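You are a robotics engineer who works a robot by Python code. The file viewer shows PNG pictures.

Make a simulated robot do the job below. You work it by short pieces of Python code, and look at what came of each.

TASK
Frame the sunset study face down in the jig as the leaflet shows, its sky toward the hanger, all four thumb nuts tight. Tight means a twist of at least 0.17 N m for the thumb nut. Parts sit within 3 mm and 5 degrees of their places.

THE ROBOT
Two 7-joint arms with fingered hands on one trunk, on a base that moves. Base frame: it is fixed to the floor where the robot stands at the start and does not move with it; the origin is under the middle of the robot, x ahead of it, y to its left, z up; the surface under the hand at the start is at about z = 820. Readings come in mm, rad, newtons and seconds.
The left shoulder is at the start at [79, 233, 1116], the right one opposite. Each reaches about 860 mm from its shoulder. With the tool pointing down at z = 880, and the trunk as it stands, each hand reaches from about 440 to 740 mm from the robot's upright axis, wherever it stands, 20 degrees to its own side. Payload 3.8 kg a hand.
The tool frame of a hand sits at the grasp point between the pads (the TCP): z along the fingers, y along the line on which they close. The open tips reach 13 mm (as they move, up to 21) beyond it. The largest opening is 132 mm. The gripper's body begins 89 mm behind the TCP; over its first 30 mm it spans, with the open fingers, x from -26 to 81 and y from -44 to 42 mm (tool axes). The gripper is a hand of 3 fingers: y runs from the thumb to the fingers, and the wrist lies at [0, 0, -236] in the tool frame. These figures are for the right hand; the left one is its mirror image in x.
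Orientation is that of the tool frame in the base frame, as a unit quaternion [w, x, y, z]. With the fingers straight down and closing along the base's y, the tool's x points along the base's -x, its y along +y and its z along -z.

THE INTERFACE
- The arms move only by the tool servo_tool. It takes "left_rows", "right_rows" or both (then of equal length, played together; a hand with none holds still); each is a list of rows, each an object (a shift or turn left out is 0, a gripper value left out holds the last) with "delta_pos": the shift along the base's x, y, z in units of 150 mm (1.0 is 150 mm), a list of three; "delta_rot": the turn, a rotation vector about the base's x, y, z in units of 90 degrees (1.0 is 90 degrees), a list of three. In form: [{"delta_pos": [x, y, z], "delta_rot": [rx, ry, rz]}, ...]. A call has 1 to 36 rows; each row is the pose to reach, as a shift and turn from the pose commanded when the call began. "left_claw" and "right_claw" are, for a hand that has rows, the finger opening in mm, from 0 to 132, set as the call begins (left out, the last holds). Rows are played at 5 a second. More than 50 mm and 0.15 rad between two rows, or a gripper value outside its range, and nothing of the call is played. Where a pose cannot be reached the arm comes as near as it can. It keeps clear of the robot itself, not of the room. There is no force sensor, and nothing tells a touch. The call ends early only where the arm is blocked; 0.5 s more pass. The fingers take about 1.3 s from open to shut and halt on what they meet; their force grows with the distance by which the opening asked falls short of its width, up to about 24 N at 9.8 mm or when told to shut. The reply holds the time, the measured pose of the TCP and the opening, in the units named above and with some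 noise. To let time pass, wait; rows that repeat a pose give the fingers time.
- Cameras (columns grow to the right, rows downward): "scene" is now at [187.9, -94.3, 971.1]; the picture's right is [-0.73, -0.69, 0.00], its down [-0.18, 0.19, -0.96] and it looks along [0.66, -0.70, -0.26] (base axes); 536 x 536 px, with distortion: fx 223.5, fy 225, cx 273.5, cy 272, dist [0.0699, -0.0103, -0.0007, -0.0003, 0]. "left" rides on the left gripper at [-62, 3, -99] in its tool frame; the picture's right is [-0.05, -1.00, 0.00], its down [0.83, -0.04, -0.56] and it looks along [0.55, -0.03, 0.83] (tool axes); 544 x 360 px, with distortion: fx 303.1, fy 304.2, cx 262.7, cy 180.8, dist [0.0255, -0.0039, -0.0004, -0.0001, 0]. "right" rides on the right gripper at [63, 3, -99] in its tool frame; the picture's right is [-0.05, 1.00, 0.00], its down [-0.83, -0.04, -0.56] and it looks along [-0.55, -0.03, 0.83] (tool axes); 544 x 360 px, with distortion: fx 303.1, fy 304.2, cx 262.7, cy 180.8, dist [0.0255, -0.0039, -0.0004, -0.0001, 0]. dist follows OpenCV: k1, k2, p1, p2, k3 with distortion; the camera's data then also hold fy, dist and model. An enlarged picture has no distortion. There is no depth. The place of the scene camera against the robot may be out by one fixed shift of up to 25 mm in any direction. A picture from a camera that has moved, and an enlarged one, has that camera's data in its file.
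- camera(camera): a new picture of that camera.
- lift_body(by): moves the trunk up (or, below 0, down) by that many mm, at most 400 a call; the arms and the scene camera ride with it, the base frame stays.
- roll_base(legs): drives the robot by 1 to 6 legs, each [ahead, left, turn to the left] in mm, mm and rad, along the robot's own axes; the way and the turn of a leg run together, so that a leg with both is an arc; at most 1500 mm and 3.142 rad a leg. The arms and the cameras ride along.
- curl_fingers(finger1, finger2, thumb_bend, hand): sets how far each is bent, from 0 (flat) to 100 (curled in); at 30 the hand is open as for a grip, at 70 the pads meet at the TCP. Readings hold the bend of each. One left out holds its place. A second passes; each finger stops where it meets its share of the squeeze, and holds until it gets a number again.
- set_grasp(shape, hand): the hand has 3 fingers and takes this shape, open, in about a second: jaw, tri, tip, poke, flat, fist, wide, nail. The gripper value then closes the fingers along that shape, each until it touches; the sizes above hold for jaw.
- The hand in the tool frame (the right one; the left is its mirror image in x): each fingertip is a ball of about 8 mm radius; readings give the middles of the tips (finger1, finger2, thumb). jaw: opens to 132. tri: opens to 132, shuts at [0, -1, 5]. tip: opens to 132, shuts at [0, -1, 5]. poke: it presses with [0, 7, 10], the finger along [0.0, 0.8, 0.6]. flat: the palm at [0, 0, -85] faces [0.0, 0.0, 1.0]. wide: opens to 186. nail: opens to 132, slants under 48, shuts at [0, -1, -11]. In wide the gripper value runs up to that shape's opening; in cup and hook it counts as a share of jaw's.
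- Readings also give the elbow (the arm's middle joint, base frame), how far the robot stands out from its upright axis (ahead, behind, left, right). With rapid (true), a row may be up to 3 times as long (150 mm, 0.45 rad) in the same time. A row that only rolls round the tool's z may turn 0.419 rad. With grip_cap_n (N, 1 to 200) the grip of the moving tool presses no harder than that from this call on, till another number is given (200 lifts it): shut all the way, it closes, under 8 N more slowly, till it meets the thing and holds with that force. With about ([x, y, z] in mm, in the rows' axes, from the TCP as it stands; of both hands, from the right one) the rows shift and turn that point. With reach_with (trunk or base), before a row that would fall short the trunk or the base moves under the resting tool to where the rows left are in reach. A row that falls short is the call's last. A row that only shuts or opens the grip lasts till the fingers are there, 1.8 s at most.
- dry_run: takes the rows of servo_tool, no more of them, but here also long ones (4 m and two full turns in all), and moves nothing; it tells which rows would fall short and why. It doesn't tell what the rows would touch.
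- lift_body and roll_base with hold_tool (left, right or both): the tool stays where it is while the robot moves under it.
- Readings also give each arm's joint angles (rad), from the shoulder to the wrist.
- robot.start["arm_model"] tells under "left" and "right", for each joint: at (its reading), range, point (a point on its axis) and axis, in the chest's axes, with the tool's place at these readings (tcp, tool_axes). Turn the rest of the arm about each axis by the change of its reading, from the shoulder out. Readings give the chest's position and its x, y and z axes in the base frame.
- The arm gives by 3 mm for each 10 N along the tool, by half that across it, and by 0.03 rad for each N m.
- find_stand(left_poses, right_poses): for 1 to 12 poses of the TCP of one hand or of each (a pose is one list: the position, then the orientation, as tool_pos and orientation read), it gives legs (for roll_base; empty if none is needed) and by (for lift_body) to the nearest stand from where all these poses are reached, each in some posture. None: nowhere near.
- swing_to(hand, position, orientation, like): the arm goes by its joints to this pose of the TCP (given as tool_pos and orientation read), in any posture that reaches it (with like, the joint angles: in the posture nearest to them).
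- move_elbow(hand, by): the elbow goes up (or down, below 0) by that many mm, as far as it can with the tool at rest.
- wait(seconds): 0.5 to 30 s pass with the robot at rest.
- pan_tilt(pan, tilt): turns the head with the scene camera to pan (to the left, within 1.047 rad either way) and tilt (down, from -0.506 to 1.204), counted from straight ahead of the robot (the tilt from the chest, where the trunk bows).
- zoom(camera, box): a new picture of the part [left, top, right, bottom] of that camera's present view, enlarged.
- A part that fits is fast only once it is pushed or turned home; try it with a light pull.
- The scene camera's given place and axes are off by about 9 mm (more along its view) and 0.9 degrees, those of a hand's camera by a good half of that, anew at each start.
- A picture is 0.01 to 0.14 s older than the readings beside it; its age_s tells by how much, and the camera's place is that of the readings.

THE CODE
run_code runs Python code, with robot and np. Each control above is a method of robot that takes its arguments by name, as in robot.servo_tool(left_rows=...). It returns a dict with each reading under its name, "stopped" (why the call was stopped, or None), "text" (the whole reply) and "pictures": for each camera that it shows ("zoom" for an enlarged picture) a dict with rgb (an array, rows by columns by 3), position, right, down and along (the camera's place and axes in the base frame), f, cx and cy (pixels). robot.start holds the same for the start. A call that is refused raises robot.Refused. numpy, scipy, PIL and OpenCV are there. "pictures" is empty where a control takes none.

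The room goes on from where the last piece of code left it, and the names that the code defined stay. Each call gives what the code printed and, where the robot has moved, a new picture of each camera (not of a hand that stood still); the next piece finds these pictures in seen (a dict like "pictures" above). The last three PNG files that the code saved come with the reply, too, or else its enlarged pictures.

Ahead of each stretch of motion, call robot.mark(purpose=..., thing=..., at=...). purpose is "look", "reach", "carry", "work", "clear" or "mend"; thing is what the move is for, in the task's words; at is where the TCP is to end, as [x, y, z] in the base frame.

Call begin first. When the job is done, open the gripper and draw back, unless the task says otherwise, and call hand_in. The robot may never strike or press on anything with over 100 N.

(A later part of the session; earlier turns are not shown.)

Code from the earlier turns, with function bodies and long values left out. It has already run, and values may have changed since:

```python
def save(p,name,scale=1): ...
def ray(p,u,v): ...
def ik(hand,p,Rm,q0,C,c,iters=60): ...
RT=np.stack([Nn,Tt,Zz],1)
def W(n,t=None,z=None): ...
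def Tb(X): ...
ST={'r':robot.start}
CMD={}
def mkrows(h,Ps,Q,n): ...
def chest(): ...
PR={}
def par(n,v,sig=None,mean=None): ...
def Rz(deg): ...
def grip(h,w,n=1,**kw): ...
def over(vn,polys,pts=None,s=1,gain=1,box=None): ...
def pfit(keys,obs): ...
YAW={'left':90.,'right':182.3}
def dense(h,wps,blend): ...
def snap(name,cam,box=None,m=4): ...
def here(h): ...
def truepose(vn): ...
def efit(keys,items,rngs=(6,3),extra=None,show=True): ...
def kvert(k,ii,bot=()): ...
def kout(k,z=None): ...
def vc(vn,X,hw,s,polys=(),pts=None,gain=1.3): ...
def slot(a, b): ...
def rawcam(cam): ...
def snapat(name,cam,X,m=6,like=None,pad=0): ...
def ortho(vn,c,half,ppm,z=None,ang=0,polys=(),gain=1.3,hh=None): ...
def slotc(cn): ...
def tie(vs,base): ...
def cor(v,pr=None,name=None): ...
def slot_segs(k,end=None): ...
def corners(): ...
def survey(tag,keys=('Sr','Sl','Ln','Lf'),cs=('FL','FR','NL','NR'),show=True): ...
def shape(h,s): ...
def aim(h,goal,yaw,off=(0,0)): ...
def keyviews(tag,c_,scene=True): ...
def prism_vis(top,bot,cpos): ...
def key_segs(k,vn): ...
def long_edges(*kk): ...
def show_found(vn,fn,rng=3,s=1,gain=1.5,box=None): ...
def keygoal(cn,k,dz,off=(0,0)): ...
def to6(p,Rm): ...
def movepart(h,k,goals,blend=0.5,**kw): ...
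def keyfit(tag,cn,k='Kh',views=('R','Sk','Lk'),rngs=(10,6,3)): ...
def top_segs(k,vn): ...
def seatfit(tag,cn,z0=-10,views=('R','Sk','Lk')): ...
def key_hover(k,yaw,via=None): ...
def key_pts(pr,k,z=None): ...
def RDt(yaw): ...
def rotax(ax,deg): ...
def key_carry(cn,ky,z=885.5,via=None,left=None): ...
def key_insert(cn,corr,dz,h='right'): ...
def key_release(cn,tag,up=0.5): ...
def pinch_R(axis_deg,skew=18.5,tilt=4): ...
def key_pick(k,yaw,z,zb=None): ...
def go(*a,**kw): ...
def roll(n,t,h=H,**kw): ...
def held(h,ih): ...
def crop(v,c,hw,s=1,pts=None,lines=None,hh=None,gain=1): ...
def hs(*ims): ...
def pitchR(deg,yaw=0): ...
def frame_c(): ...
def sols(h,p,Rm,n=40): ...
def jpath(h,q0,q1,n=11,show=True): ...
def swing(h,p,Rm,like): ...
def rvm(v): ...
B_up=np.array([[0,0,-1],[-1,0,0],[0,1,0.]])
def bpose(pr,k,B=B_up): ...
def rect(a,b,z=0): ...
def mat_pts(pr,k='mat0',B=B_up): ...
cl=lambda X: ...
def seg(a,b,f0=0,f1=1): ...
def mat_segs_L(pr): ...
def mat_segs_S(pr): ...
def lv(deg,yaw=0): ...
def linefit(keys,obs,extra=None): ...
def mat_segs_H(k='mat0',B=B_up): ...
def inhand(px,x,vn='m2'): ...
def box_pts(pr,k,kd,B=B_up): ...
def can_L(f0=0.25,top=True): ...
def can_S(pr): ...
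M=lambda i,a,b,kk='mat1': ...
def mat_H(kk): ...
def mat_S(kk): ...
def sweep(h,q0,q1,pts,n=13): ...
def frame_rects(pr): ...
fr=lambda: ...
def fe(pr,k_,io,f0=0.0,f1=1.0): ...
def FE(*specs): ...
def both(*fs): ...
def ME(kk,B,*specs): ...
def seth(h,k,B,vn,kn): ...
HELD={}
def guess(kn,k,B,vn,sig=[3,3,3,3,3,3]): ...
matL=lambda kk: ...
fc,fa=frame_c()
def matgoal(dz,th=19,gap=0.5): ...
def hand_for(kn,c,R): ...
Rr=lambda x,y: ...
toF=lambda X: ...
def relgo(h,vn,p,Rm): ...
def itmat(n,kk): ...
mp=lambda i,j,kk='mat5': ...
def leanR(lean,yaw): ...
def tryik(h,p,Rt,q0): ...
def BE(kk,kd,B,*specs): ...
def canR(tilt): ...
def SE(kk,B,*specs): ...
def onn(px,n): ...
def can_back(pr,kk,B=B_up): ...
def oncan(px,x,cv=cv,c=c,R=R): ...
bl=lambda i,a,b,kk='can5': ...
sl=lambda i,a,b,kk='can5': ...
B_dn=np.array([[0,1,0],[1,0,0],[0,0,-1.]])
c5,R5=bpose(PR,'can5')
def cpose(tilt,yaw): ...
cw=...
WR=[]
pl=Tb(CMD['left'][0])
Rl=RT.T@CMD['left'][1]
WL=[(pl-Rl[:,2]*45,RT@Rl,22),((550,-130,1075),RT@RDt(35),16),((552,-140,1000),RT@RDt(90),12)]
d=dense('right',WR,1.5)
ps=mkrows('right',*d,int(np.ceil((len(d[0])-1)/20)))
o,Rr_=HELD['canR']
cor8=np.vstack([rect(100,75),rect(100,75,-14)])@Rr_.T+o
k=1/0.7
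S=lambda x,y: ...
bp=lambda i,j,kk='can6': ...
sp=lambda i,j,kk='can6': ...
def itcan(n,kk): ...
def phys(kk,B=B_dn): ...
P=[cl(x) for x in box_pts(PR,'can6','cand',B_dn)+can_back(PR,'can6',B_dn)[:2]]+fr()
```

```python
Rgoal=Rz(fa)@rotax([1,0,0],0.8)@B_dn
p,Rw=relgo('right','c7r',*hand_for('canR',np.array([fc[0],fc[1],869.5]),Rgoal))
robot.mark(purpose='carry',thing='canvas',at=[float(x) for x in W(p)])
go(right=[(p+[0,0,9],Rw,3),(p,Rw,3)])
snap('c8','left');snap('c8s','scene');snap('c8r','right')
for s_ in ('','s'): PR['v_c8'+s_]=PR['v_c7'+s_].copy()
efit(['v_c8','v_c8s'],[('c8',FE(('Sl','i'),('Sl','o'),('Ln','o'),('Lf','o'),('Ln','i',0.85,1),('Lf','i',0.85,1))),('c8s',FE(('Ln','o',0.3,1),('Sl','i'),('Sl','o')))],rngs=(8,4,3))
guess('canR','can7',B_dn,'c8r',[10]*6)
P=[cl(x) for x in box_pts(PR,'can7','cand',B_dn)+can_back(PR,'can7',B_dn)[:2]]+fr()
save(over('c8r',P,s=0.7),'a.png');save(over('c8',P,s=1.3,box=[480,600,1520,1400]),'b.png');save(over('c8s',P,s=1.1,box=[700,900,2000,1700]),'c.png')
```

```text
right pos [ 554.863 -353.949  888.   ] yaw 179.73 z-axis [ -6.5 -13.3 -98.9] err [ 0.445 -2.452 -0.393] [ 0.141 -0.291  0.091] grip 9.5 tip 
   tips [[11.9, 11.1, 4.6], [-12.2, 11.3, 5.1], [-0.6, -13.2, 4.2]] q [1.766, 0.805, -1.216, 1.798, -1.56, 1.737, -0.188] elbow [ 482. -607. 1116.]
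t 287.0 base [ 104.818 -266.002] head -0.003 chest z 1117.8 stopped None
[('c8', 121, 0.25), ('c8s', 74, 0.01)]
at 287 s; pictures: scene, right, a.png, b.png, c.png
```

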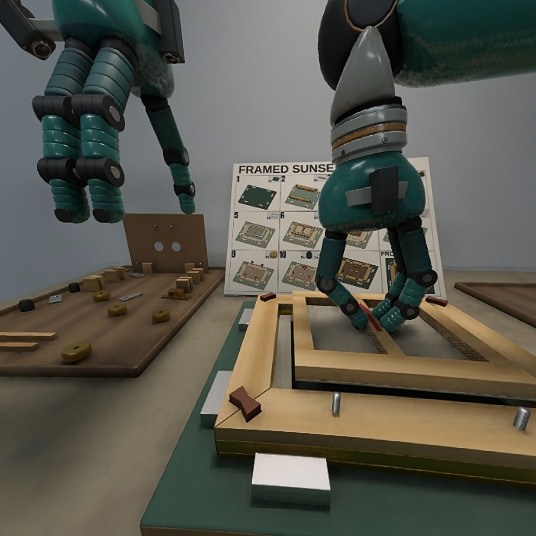

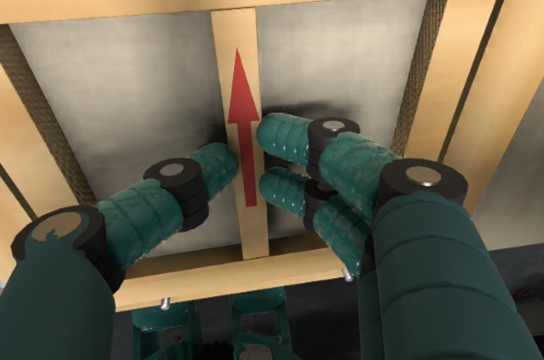

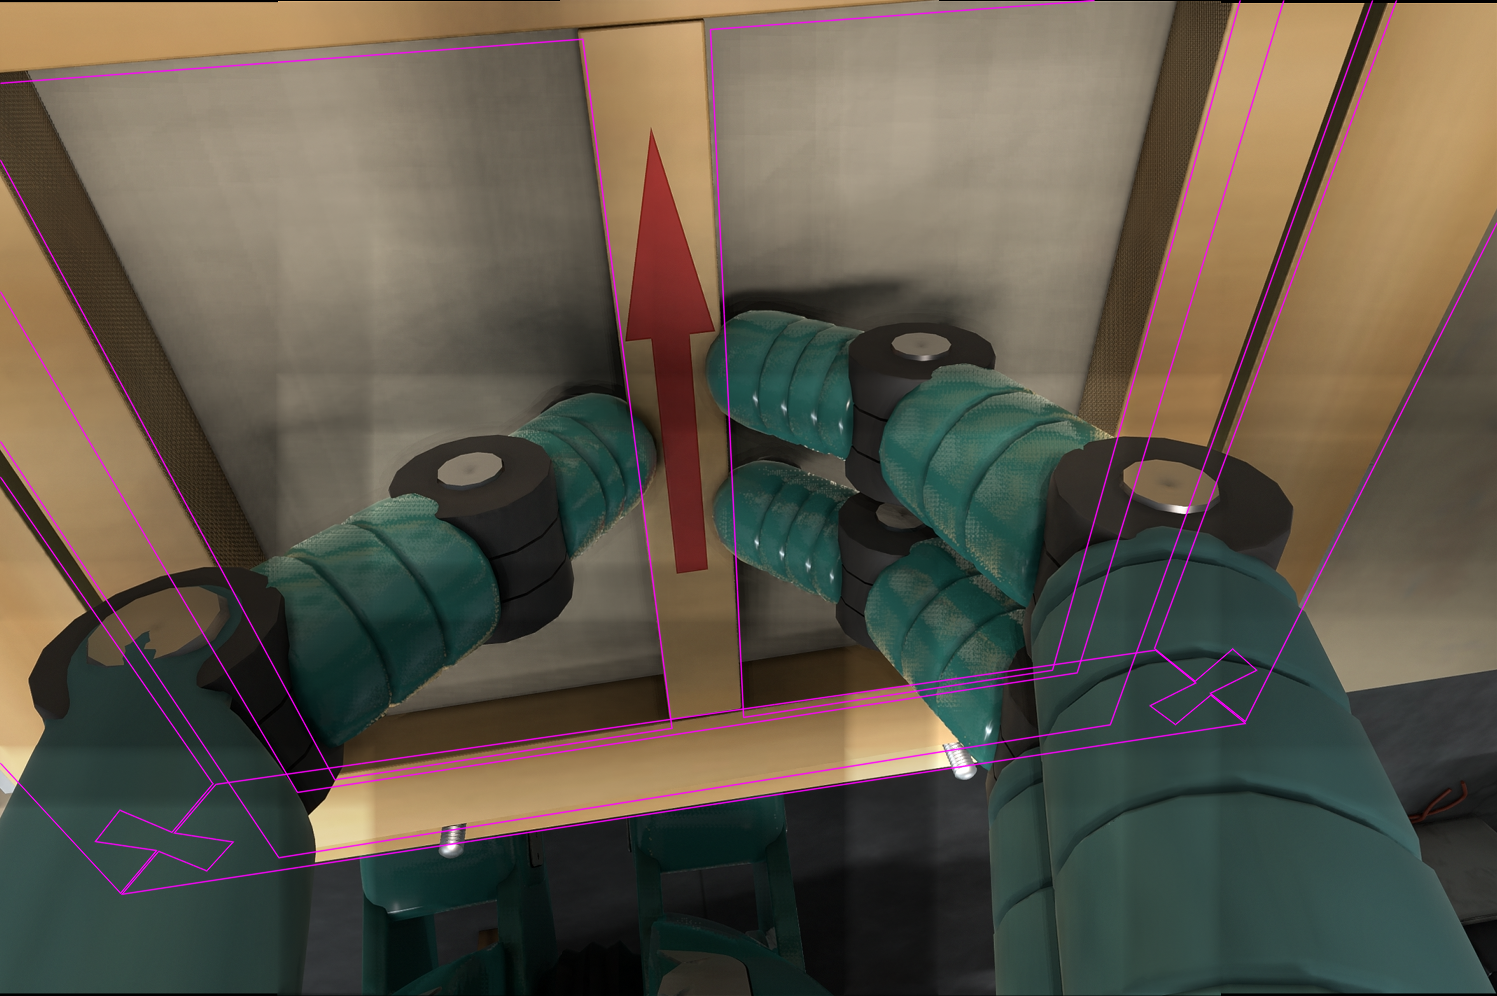

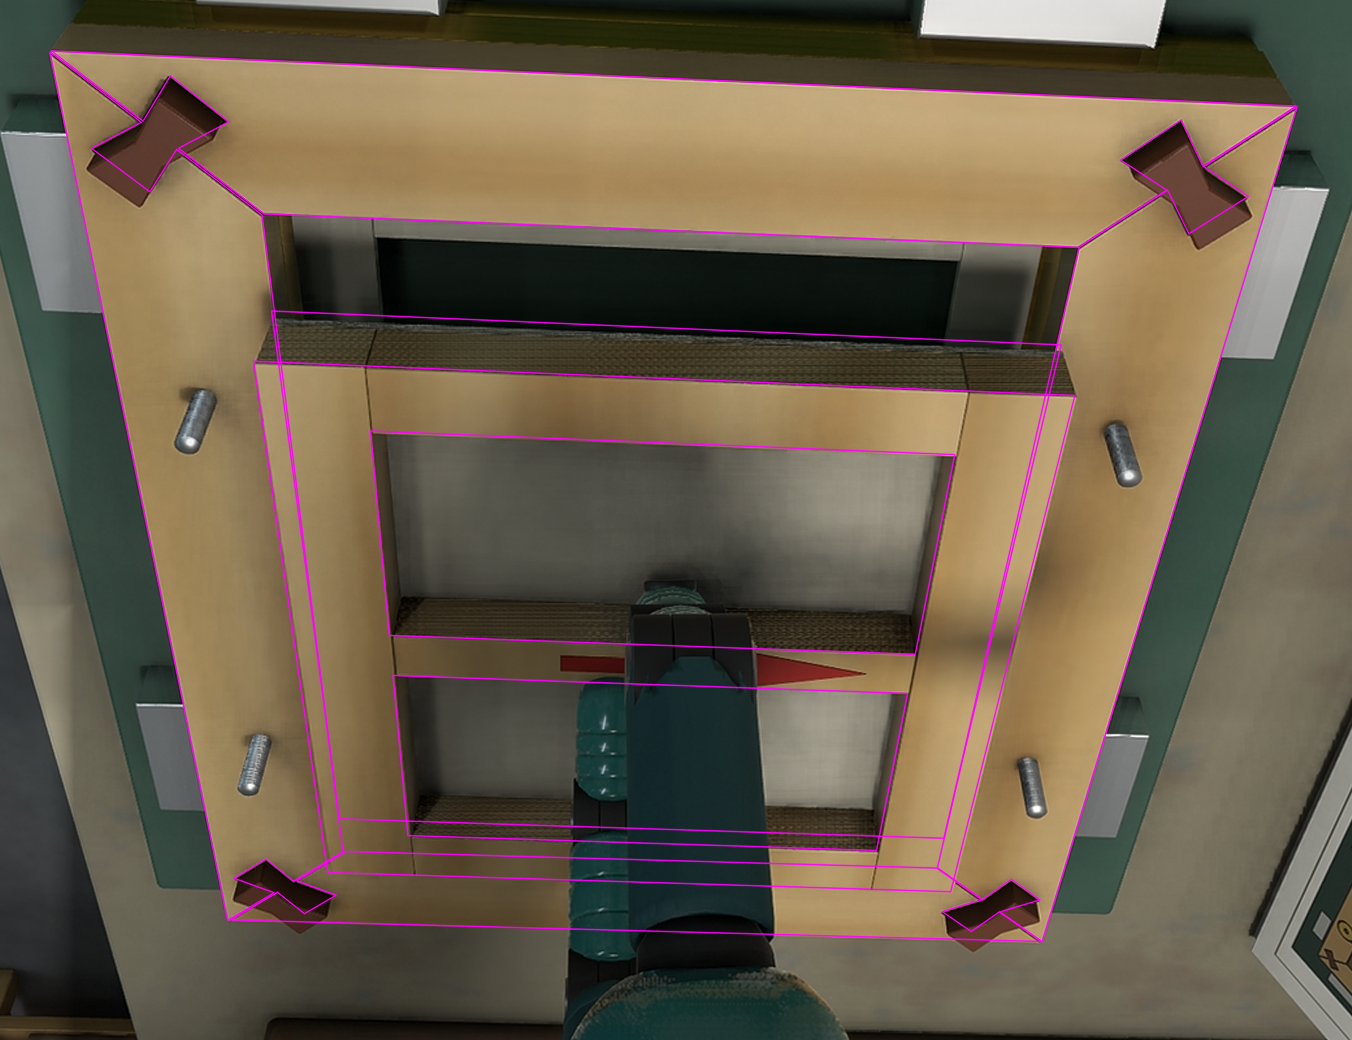

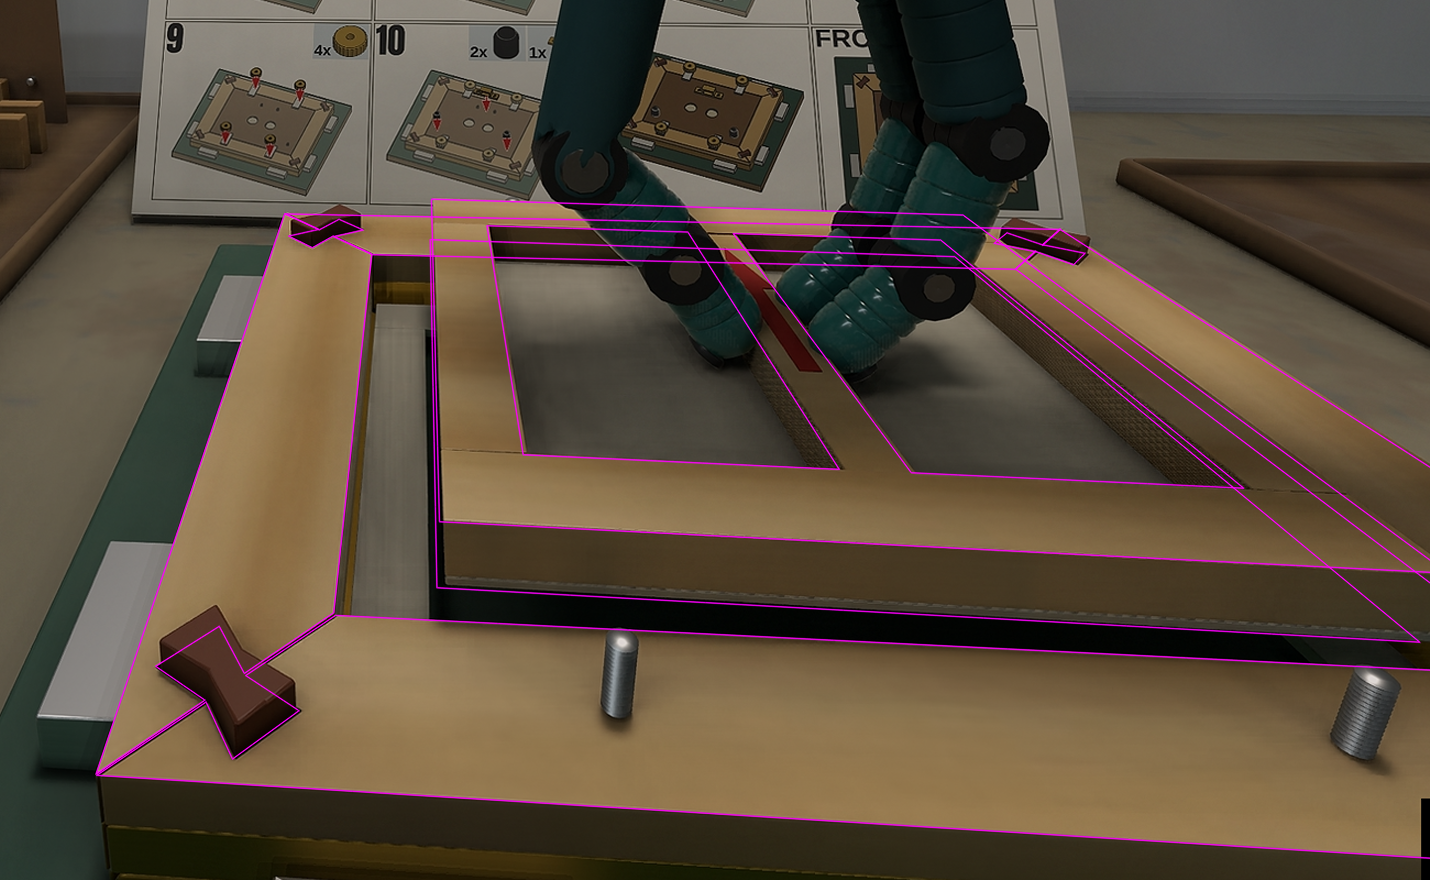

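```python
it=itcan('c8','can7');it[0]=('c8r',both(BE('can7','cand',B_dn,(1,0,3,0.5,0.9)),SE('can7',B_dn,(1,1,2,0.4,0.7),(0,0,3,0.5,0.95),(1,0,3,0.02,0.98),(0,1,2,0.02,0.98),(1,2,3,0.1,0.95),(0,0,1,0.3,0.95),(1,0,1,0.05,0.9)),FE(('Sr','i',0.45,0.9),('Sr','o',0.35,0.65),('Ln','o',0.3,0.8))))
efit(['can7','cand','v_c8','v_c8s'],it[1:],rngs=(6,3))
efit(['v_c8r'],it[:1],rngs=(16,8,4))
efit(['can7','cand','v_c8','v_c8r','v_c8s'],it,rngs=(4,3))
print(phys('can7'),PR['v_c8r'])
P=[cl(x) for x in box_pts(PR,'can7','cand',B_dn)+can_back(PR,'can7',B_dn)[:2]]+fr()
save(over('c8r',P,s=0.7),'a.png')
```

```text
[('c8', 267, 0.3), ('c8s', 235, 0.21)]
can7 [ 553.005 -353.851  868.884    0.807   -0.231   -0.352] +- [0.087 0.185 0.226 0.07  0.068 0.063]
cand [81.659 74.944 14.   ] +- [0.204 0.076 0.2  ]
[('c8r', 267, 0.49)]
[('c8r', 265, 0.27), ('c8', 267, 0.49), ('c8s', 236, 0.23)]
can7 [ 552.994 -353.953  868.817    0.907   -0.201   -0.304] +- [0.063 0.075 0.215 0.035 0.056 0.041]
cand [81.887 74.944 14.   ] +- [0.064 0.074 0.2  ]
[[-74.7 -99.8 867. ]
 [-74.8 100.1 870.1]
 [ 75.2 100.2 870.7]
 [ 75.3 -99.8 867.5]] [ 0.     0.001 -0.001  1.014  0.449  0.304]
at 287 s; pictures: a.png
```

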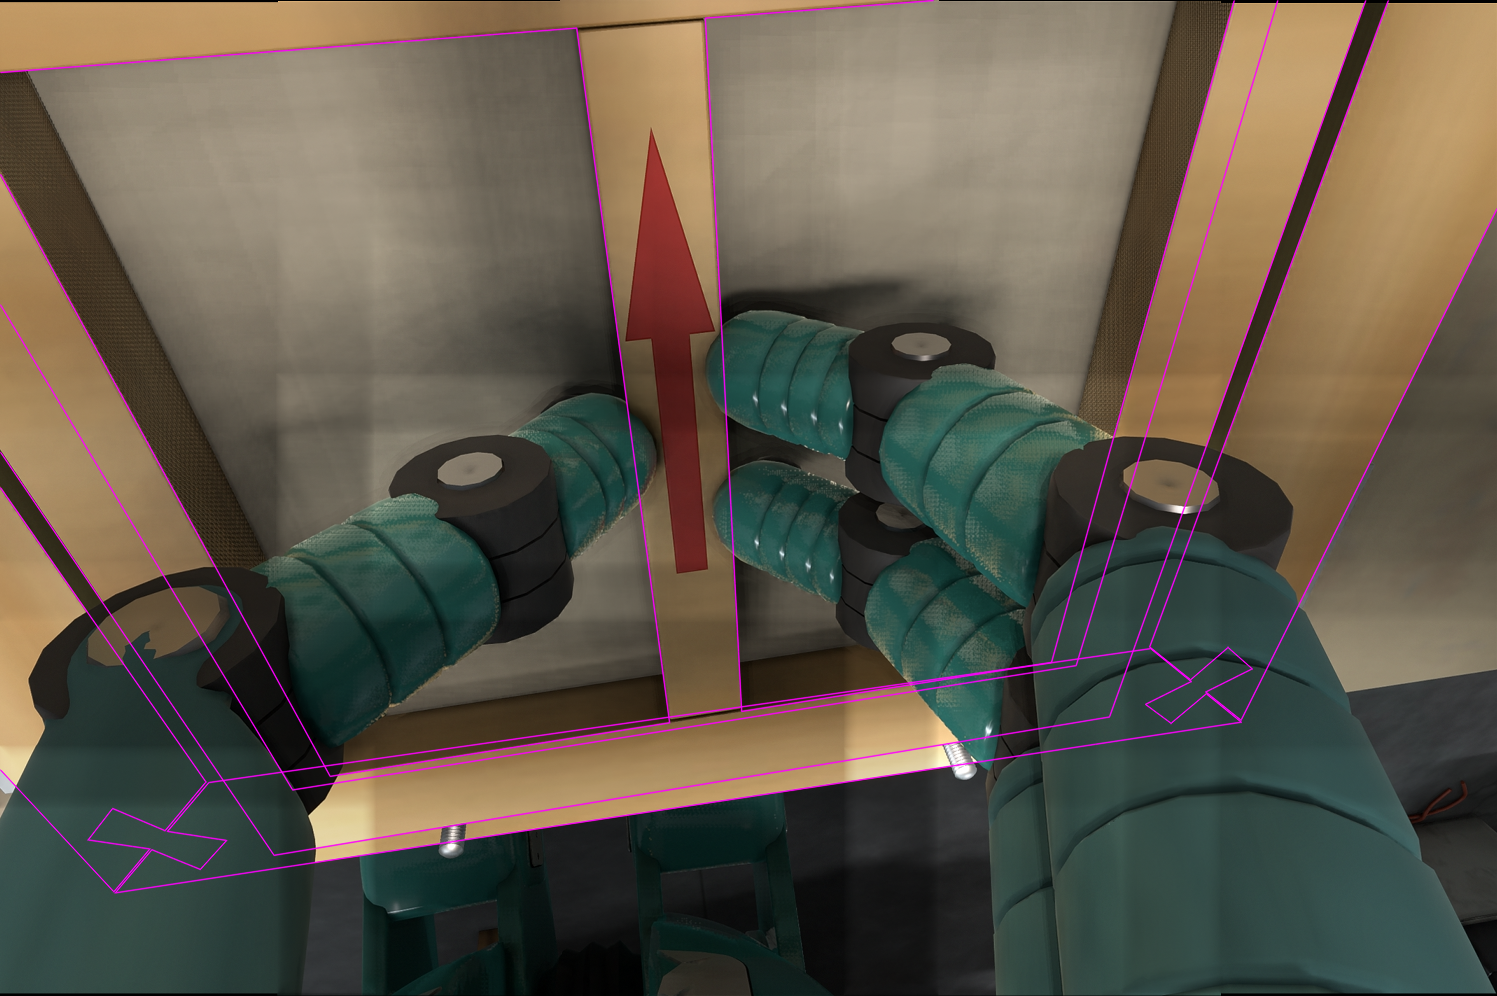

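```python
p0=Tb(CMD['right'][0])
robot.mark(purpose='carry',thing='canvas',at=[float(x) for x in W(p0+[-0.2,-0.1,-22.5])])
go(right=[(p0+[-0.2,-0.1,-12],None,2.5)])
snap('c9','left');snap('c9s','scene');snap('c9r','right')
for s_ in ('','s'): PR['v_c9'+s_]=PR['v_c8'+s_].copy()
par('can8',PR['can7']+[-0.2,-0.1,-12,0,0,0],[10]*6)
P=[cl(x) for x in box_pts(PR,'can8','cand',B_dn)[1:]+can_back(PR,'can8',B_dn)[:2]]
save(over('c9',P,s=1.3,box=[480,600,1520,1400]),'b.png');save(over('c9s',P,s=1.1,box=[700,900,2000,1700]),'c.png')
```

```text
right pos [ 555.006 -354.541  875.6  ] yaw 179.83 z-axis [ -6.3 -13.1 -98.9] err [ 0.789 -2.943 -0.793] [ 0.277 -0.372  0.204] grip 9.7 tip 
   tips [[11.9, 11.1, 4.6], [-12.2, 11.3, 5.1], [-0.6, -13.2, 4.2]] q [1.747, 0.803, -1.227, 1.801, -1.58, 1.721, -0.19] elbow [ 481. -610. 1108.]
t 288.6 base [ 104.818 -266.002] head -0.003 chest z 1117.7 stopped None
at 289 s; pictures: scene, right, b.png, c.png
```

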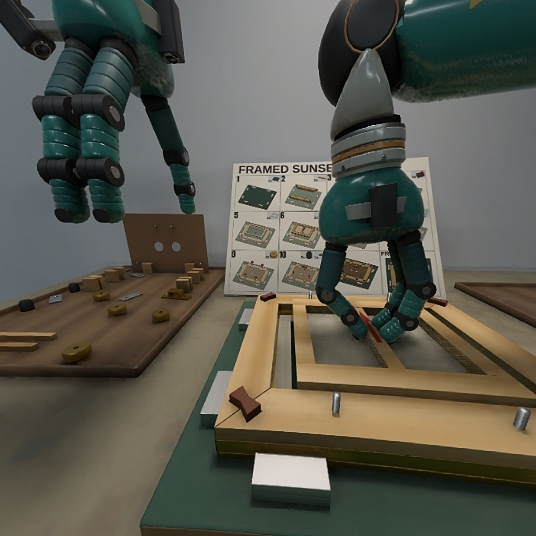

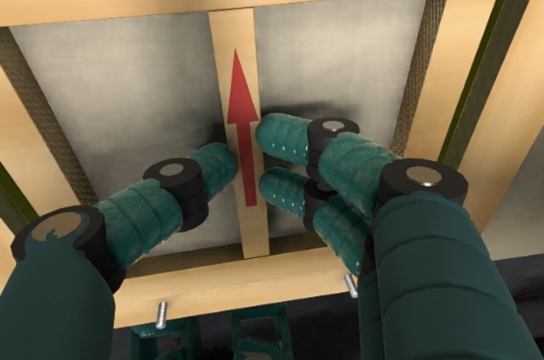

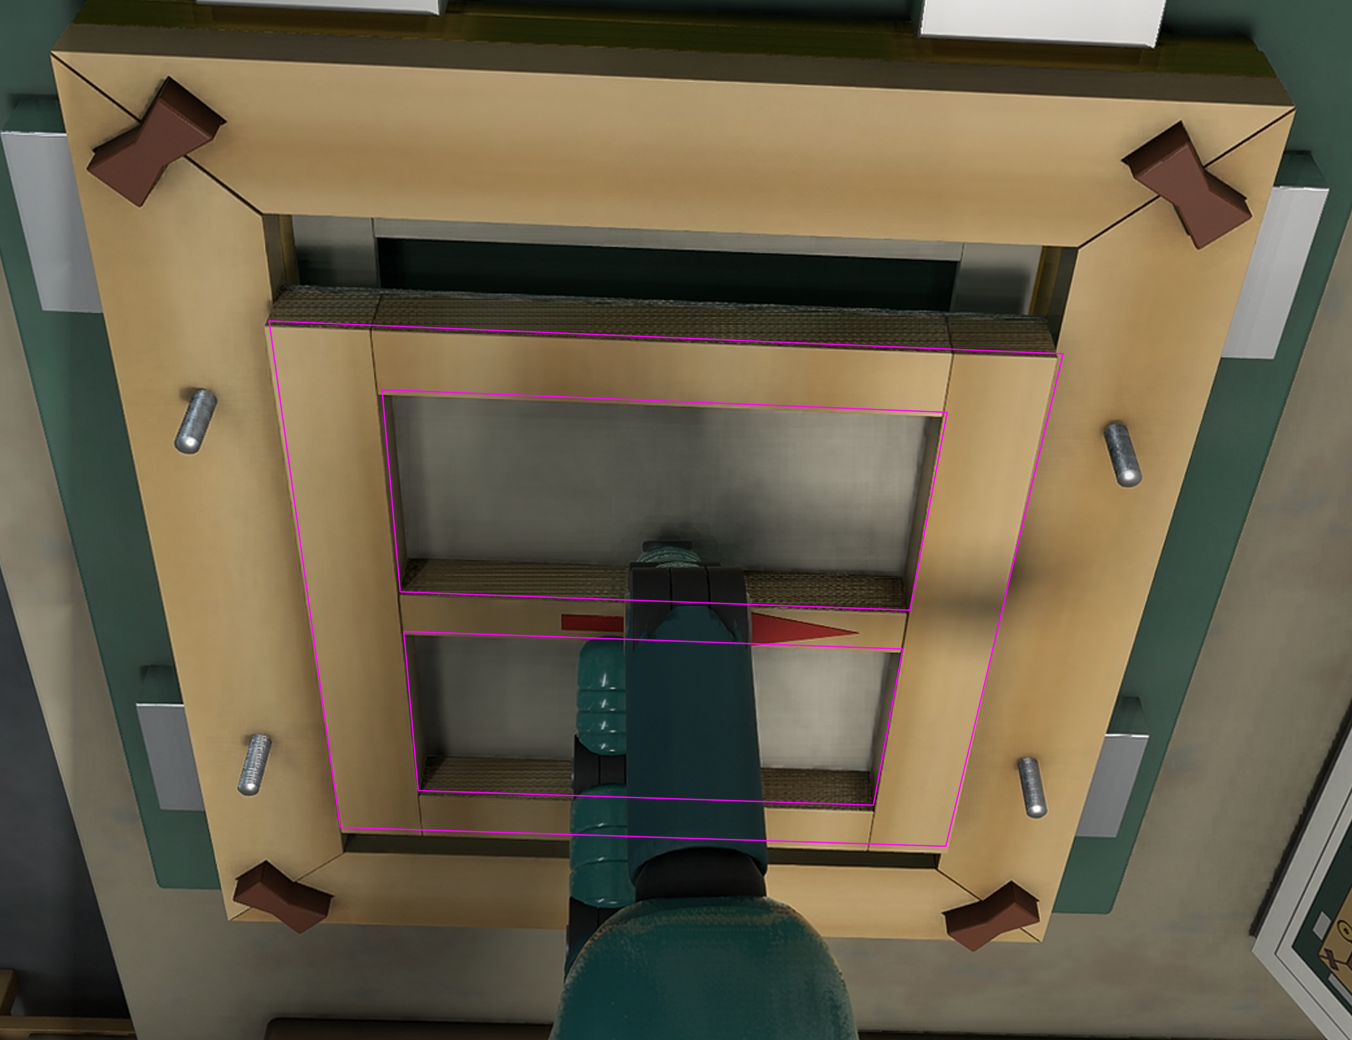

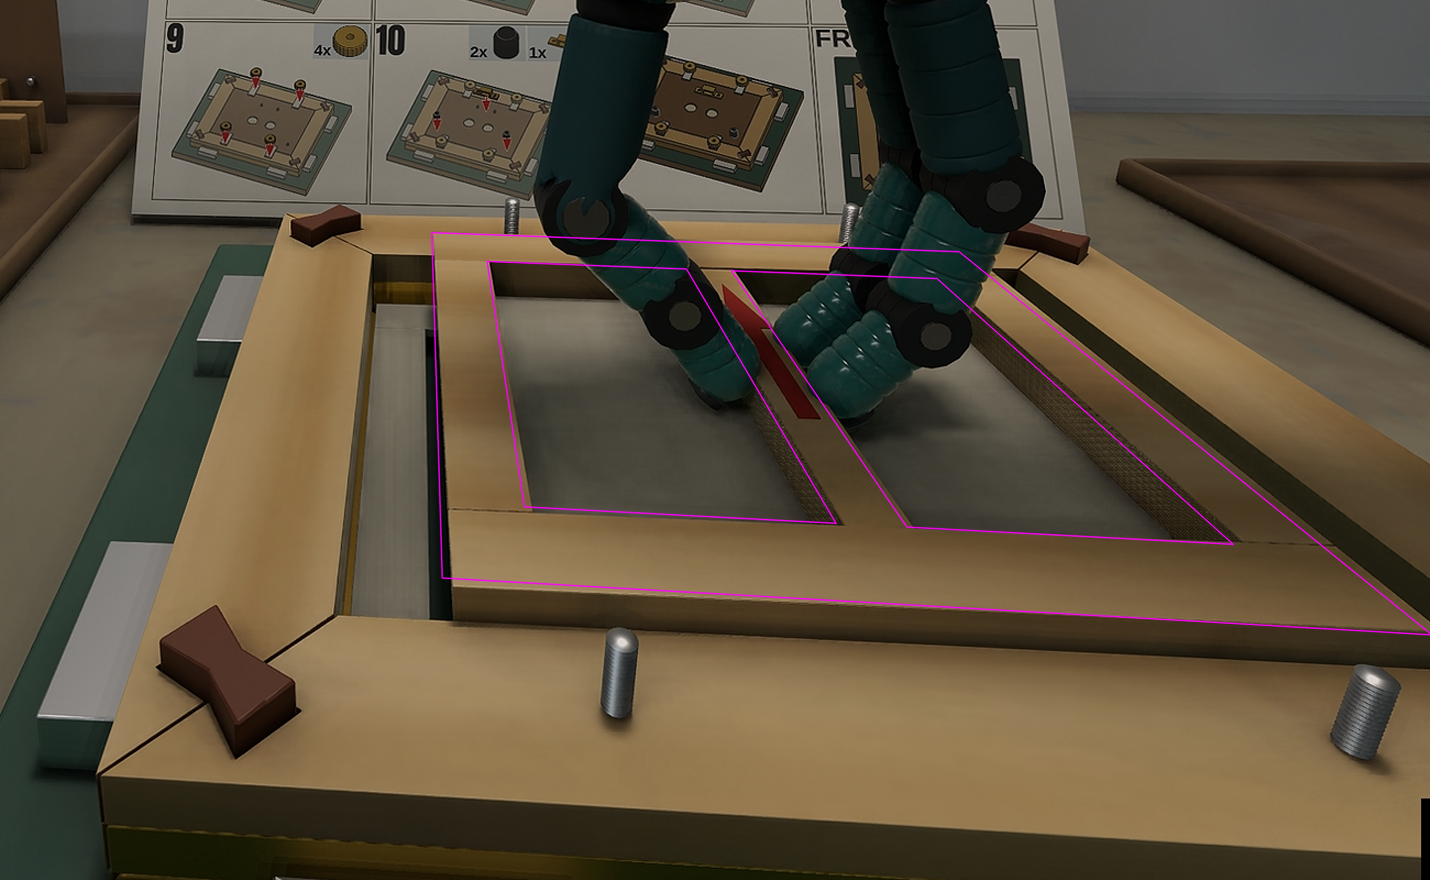

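```python
p0=Tb(CMD['right'][0])
go(right=[(p0+[0.1,0.4,-10.3],None,2.5)])
robot.mark(purpose='clear',thing='canvas',at=[float(x) for x in W(p0+[0,0,20])])
grip('right',28,2)
snap('c10','left');snap('c10s','scene');snap('c10r','right')
for s_ in ('','s'): PR['v_c10'+s_]=PR['v_c8'+s_].copy()
par('cand',[100,75,14],[0.1,0.1,0.2])
par('can9',[fc[0],fc[1],846.4,0,0,fa],[3,3,5,3,3,1])
P=[cl(x) for x in box_pts(PR,'can9','cand',B_dn)[1:]+can_back(PR,'can9',B_dn)[:2]]
save(over('c10',P,s=1.3,box=[480,600,1520,1400]),'b.png');save(over('c10s',P,s=1.1,box=[700,900,2000,1700]),'c.png')
```

```text
right pos [ 554.428 -354.461  865.2  ] yaw 179.84 z-axis [ -6.5 -13.3 -98.9] err [ 0.111 -3.264 -0.893] [ 0.143 -0.282  0.203] grip 9.7 tip 
   tips [[11.9, 11.1, 4.6], [-12.2, 11.3, 5.1], [-0.6, -13.2, 4.2]] q [1.731, 0.796, -1.237, 1.799, -1.599, 1.709, -0.187] elbow [ 478. -610. 1103.]
t 290.1 base [ 104.818 -266.002] head -0.003 chest z 1117.8 stopped None
right pos [ 553.561 -354.722  866.2  ] yaw 179.72 z-axis [ -6.5 -13.1 -98.9] err [-0.756 -3.524  0.107] [ 0.253 -0.268  0.086] grip 27.9 tip 
   tips [[12.3, 21.9, 6.6], [-12.7, 22.3, 5.4], [-0.5, -23.7, 4.5]] q [1.733, 0.796, -1.236, 1.801, -1.597, 1.709, -0.188] elbow [ 480. -612. 1104.]
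t 291.8 base [ 104.818 -266.002] head -0.003 chest z 1117.8 stopped None
at 292 s; pictures: scene, right, b.png, c.png
```

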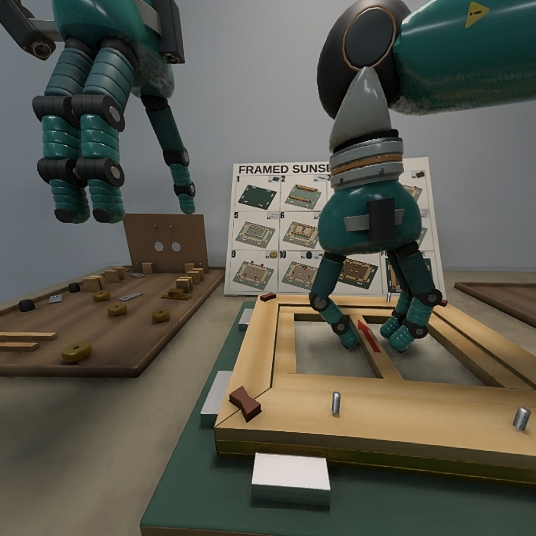

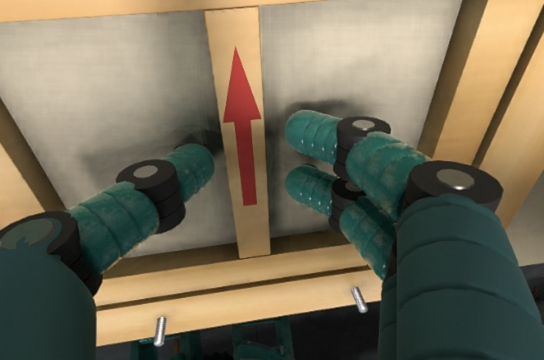

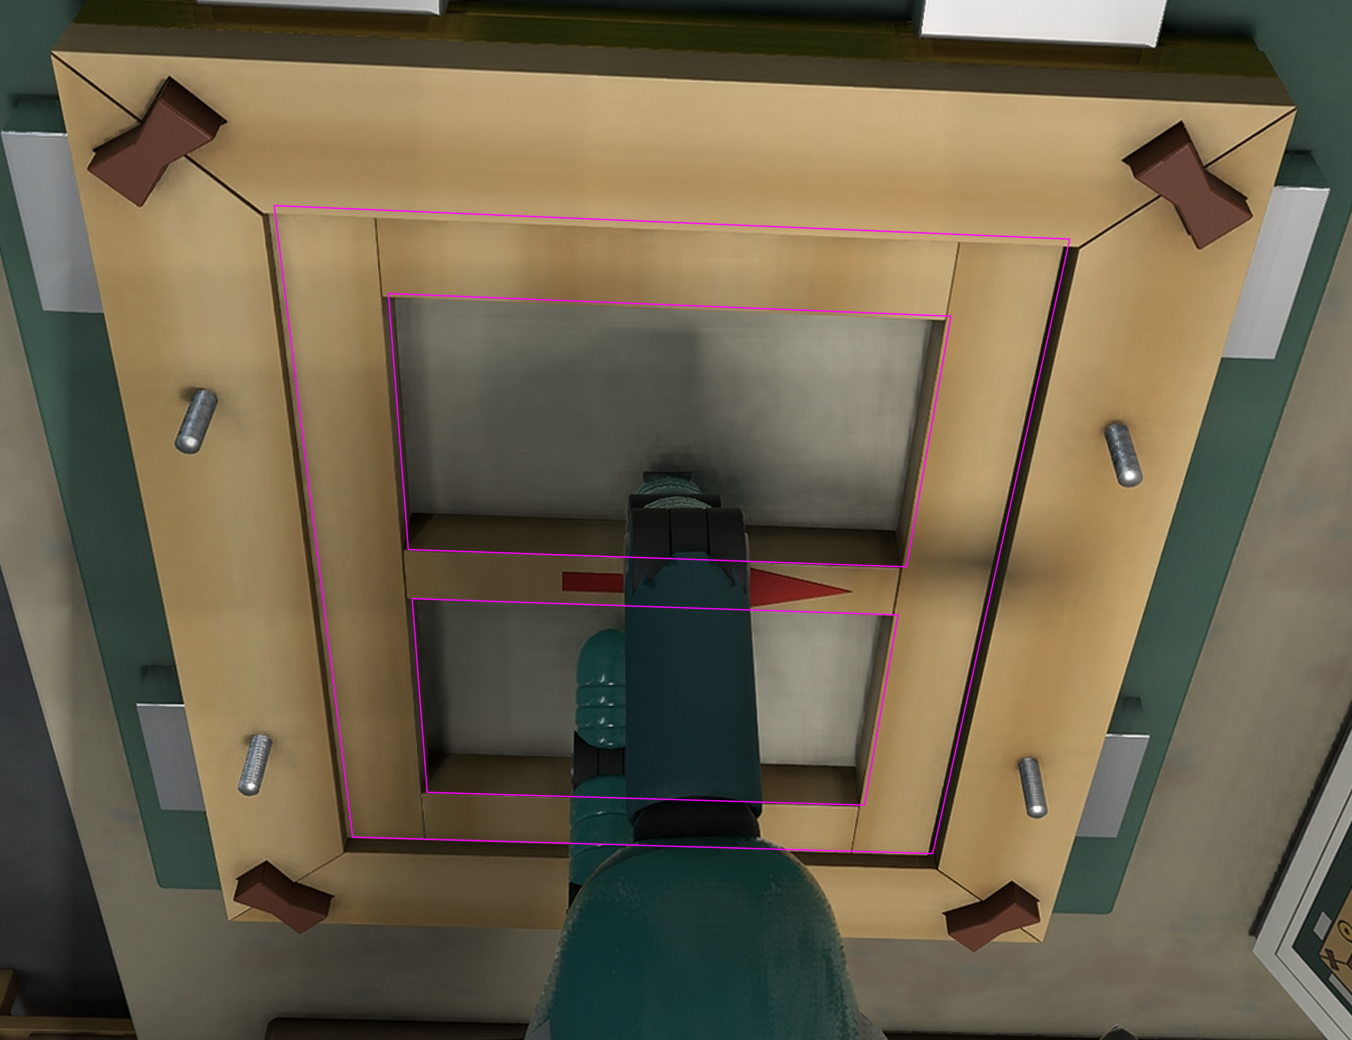

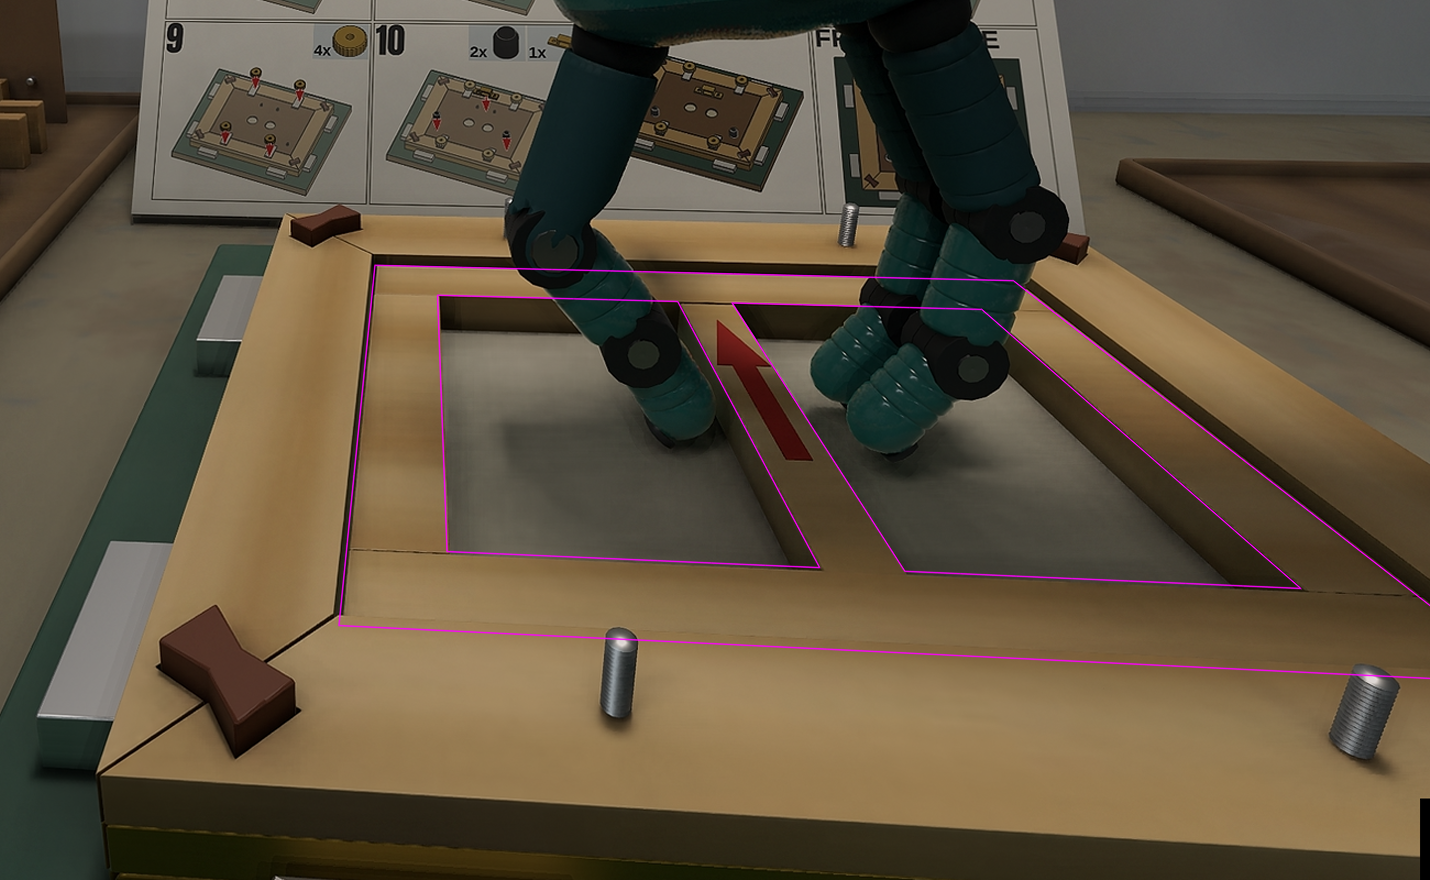

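```python
C,c=chest()
qL=np.array(ST['r']['left_joint angles'])
hand_pts=np.array([[0,-66,13],[0,66,13],[-90,0,-99],[46,0,-140],[0,-75,-20],[0,75,-20]])
for en in [(700,87,965),(740,87,965)]:
    q2,ok=ik('left',W(en),lv(90),np.array([1.16,1.43,-1.36,2.14,-0.67,-1.17,-2.6]),C,c);print(q2,ok)
    sweep('left',qL,q2,hand_pts,9)
q=q2
for p_ in [(850,87,905),(892,87,900),(892,87,938)]: q=tryik('left',p_,pitchR(90),q)
snapat('b0s','scene',[[891,42,900]],6,pad=45);PR['v_b0s']=PR['v_c8s'].copy()
cb,Rb=bpose(PR,'bak0')
def onb(vn,px,z=0,kk='bak0',B=B_up):
    c_,R_=bpose(PR,kk,B);o,d=ray(cor(vn),*px);o=(o-c_)@R_;d=d@R_;return (o+d*(z-o[2])/d[2]).round(1)
k=1/0.7
print('holes c0',[onb('c0',np.array(p_)*k) for p_ in [(912,99),(906,207),(880,283),(880,373)]])
print('pins c0',[onb('c0',np.array(p_)*k,z) for p_,z in [((1012,224),0),((984,225),7),((967,408),0),((806,445),0)]])
save(over('b0s',[cl(x) for x in box_pts(PR,'bak0','bakd')],s=1.5),'a.png')
```

```text
[ 1.169  1.6   -1.338  2.153 -0.639 -1.039 -2.507] True
[ 551. -140. 1000.] far [ 626. -140. 1019.] low [ 617. -140.  986.] right [ 551. -186. 1139.]
[ 548. -184.  972.] far [ 619. -205.  996.] low [ 486. -164.  955.] right [ 608. -213.  964.]
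[ 557. -219.  965.] far [ 618. -106. 1004.] low [ 506. -191.  931.] right [ 607. -262.  979.]
[ 581. -235.  972.] far [ 648. -123. 1000.] low [ 548. -213.  918.] right [ 616. -277. 1010.]
[ 618. -224.  982.] far [ 674. -107. 1017.] low [ 609. -211.  917.] right [ 636. -259. 1037.]
[ 661. -183.  989.] far [ 683.  -61. 1040.] low [ 660. -139.  925.] right [ 659. -217. 1047.]
[ 697. -113.  987.] far [729. -84. 936.] low [707. -58. 933.] right [ 684. -158. 1035.]
[713. -19. 977.] far [744.  33. 948.] low [573.  11. 942.] right [ 706.  -80. 1005.]
[700.  87. 965.] far [713.  21. 965.] low [560.  87. 919.] right [680.  12. 965.]
[ 1.223  1.523 -1.327  2.018 -0.603 -0.961 -2.521] True
[ 551. -140. 1000.] far [ 626. -140. 1019.] low [ 617. -140.  986.] right [ 551. -186. 1139.]
[ 551. -186.  975.] far [ 622. -207.  999.] low [ 489. -166.  958.] right [ 612. -214.  967.]
[ 564. -222.  970.] far [ 625. -109. 1009.] low [ 513. -194.  936.] right [ 614. -265.  984.]
[ 593. -239.  978.] far [ 661. -126. 1007.] low [ 560. -216.  924.] right [ 629. -281. 1016.]
[ 636. -228.  989.] far [ 692. -112. 1025.] low [ 627. -215.  924.] right [ 654. -264. 1043.]
[ 684. -187.  995.] far [ 707.  -66. 1047.] low [ 684. -143.  931.] right [ 683. -222. 1052.]
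[ 726. -117.  992.] far [758. -87. 941.] low [736. -61. 938.] right [ 713. -162. 1040.]
[747. -22. 981.] far [779.  30. 951.] low [608.   9. 946.] right [ 740.  -82. 1008.]
[740.  87. 965.] far [753. 153. 965.] low [600.  87. 919.] right [720.  12. 965.]
left [850  87 905] True [ 1.27  1.19 -1.32  1.46 -0.74 -0.75 -2.4 ] margin 0.6 elbow [ 381.  211. 1046.] wrist [614.  87. 905.]
left [892  87 900] True [ 1.31  1.07 -1.31  1.23 -0.8  -0.64 -2.33] margin 0.68 elbow [ 405.  183. 1032.] wrist [656.  87. 900.]
left [892  87 938] True [ 1.37  1.14 -1.31  1.32 -0.68 -0.63 -2.42] margin 0.58 elbow [ 402.  193. 1056.] wrist [656.  87. 938.]
holes c0 [array([-34.3,  -7.2,   0. ]), array([-11.2,  -0.9,   0. ]), array([10.6, -8.9,  0. ]), array([32.5, -0. ,  0. ])]
pins c0 [array([-20.4,  46.2,   0. ]), array([-20.8,  48. ,   7. ]), array([19.7, 45.5,  0. ]), array([ 82.6, -48.6,   0. ])]
at 292 s; pictures: a.png
```

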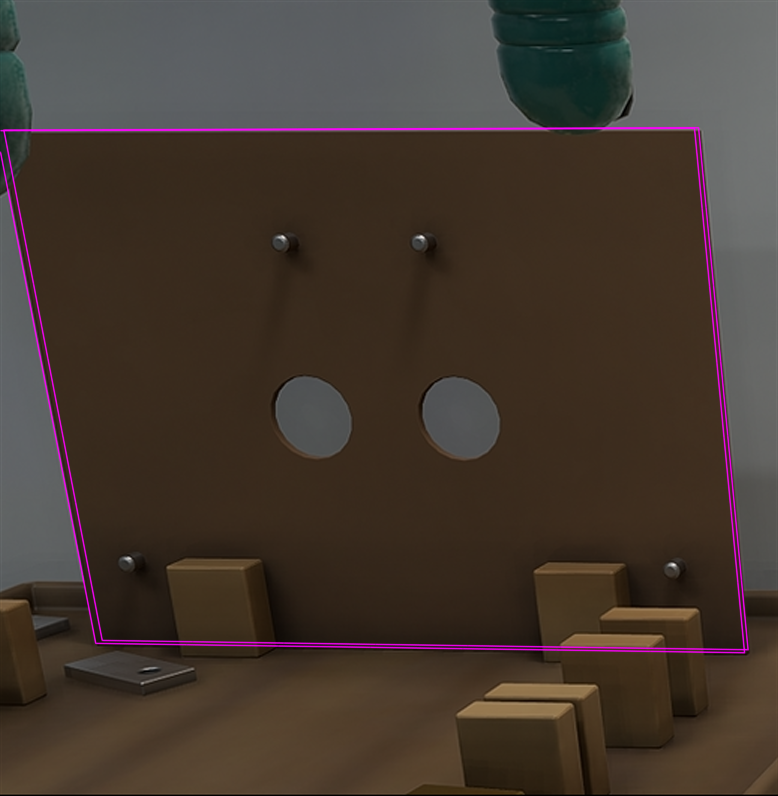

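```python
f=lambda x,y:np.array([x,y])/1.5
print('holes',[onb('b0s',f(*p_)) for p_ in [(271,410),(352,424),(305,375),(318,459),(418,410),(500,425),(454,376),(465,460)]])
print('pins',[onb('b0s',f(*p_),8) for p_ in [(280,243),(419,243),(126,564),(673,569)]])
pr_=Tb(CMD['right'][0])
robot.mark(purpose='clear',thing='canvas',at=[float(x) for x in W((550,-550,1000))])
go(right=[(pr_+[0,0,35],None,14),((552,-450,975),RT@RDt(140),30),((550,-550,1000),RT@RDt(90),30)],quiet=False);YAW['right']=90
q2,ok=ik('left',W((720,87,965)),lv(90),np.array([1.16,1.43,-1.36,2.14,-0.67,-1.17,-2.6]),C,c)
robot.mark(purpose='reach',thing='backing board',at=[float(x) for x in W((720,87,965))])
swing('left',(720,87,965),pitchR(90),q2)
go(left=[((800,87.5,918),lv(90),22),((850,87.5,902),RT@Rz(-0.4)@pitchR(90),14)],lc=116,rc=None)
snap('b1','left');snap('b1s','scene')
P=[cl(x) for x in box_pts(PR,'bak0','bakd')]
save(over('b1',P,s=0.7),'a.png');save(vc('b1s',(850,42,900),260,2.2,P),'b.png')
```

```text
holes [array([-33.1,  -3.7,   0. ]), array([-9.4, -7.6,  0. ]), array([-21.3,   6.6,   0. ]), array([-21.3, -18. ,   0. ]), array([10.9, -3.4,  0. ]), array([34.6, -7.6,  0. ]), array([22.9,  6.5,  0. ]), array([ 22.8, -17.9,   0. ])]
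pins [array([-17.7,  44.7,   8. ]), array([22.2, 44.8,  8. ]), array([-79.9, -48.1,   8. ]), array([ 84.5, -47.7,   8. ])]
right pos [ 550.691 -553.252  998.7  ] yaw 89.93 z-axis [   0.8   -0.6 -100. ] err [ 0.691 -3.252 -1.3  ] [-0.316 -0.478 -0.07 ] grip 26.4 tip 
   tips [[12.3, 21.9, 6.6], [-12.7, 22.3, 5.4], [0.2, -22.6, 4.5]] q [1.691, 1.485, -1.002, 1.972, -1.337, 1.71, 0.922] elbow [ 350. -770. 1189.]
t 295.4 base [ 104.818 -266.002] head -0.003 chest z 1122.0 stopped None
left pos [719.344  86.654 965.7  ] yaw -0.32 z-axis [100.   -0.6  -0.7] err [-0.656 -0.346  0.7  ] [-0.16   0.381 -0.324] grip 126.1 wide 
   tips [[-12.3, 69.4, 5.2], [12.4, 70.9, 5.4], [-0.5, -72.1, 5.2]] q [1.168, 1.548, -1.325, 2.072, -0.634, -0.991, -2.506] elbow [ 301.  269. 1122.]
t 300.4 base [ 104.818 -266.002] head -0.003 chest z 1123.6 stopped None
left pos [850.129  88.928 901.4  ] yaw -0.40 z-axis [100.   -0.7  -0.1] err [ 0.129  1.428 -0.6  ] [-0.175  0.048 -0.003] grip 114.7 wide 
   tips [[-12.0, 65.9, 4.8], [12.3, 64.9, 6.0], [-0.5, -66.9, 3.9]] q [1.234, 1.161, -1.299, 1.428, -0.773, -0.733, -2.375] elbow [ 376.  208. 1045.]
t 302.8 base [ 104.818 -266.002] head -0.003 chest z 1123.6 stopped None
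at 303 s; pictures: scene, right, left, a.png, b.png
```

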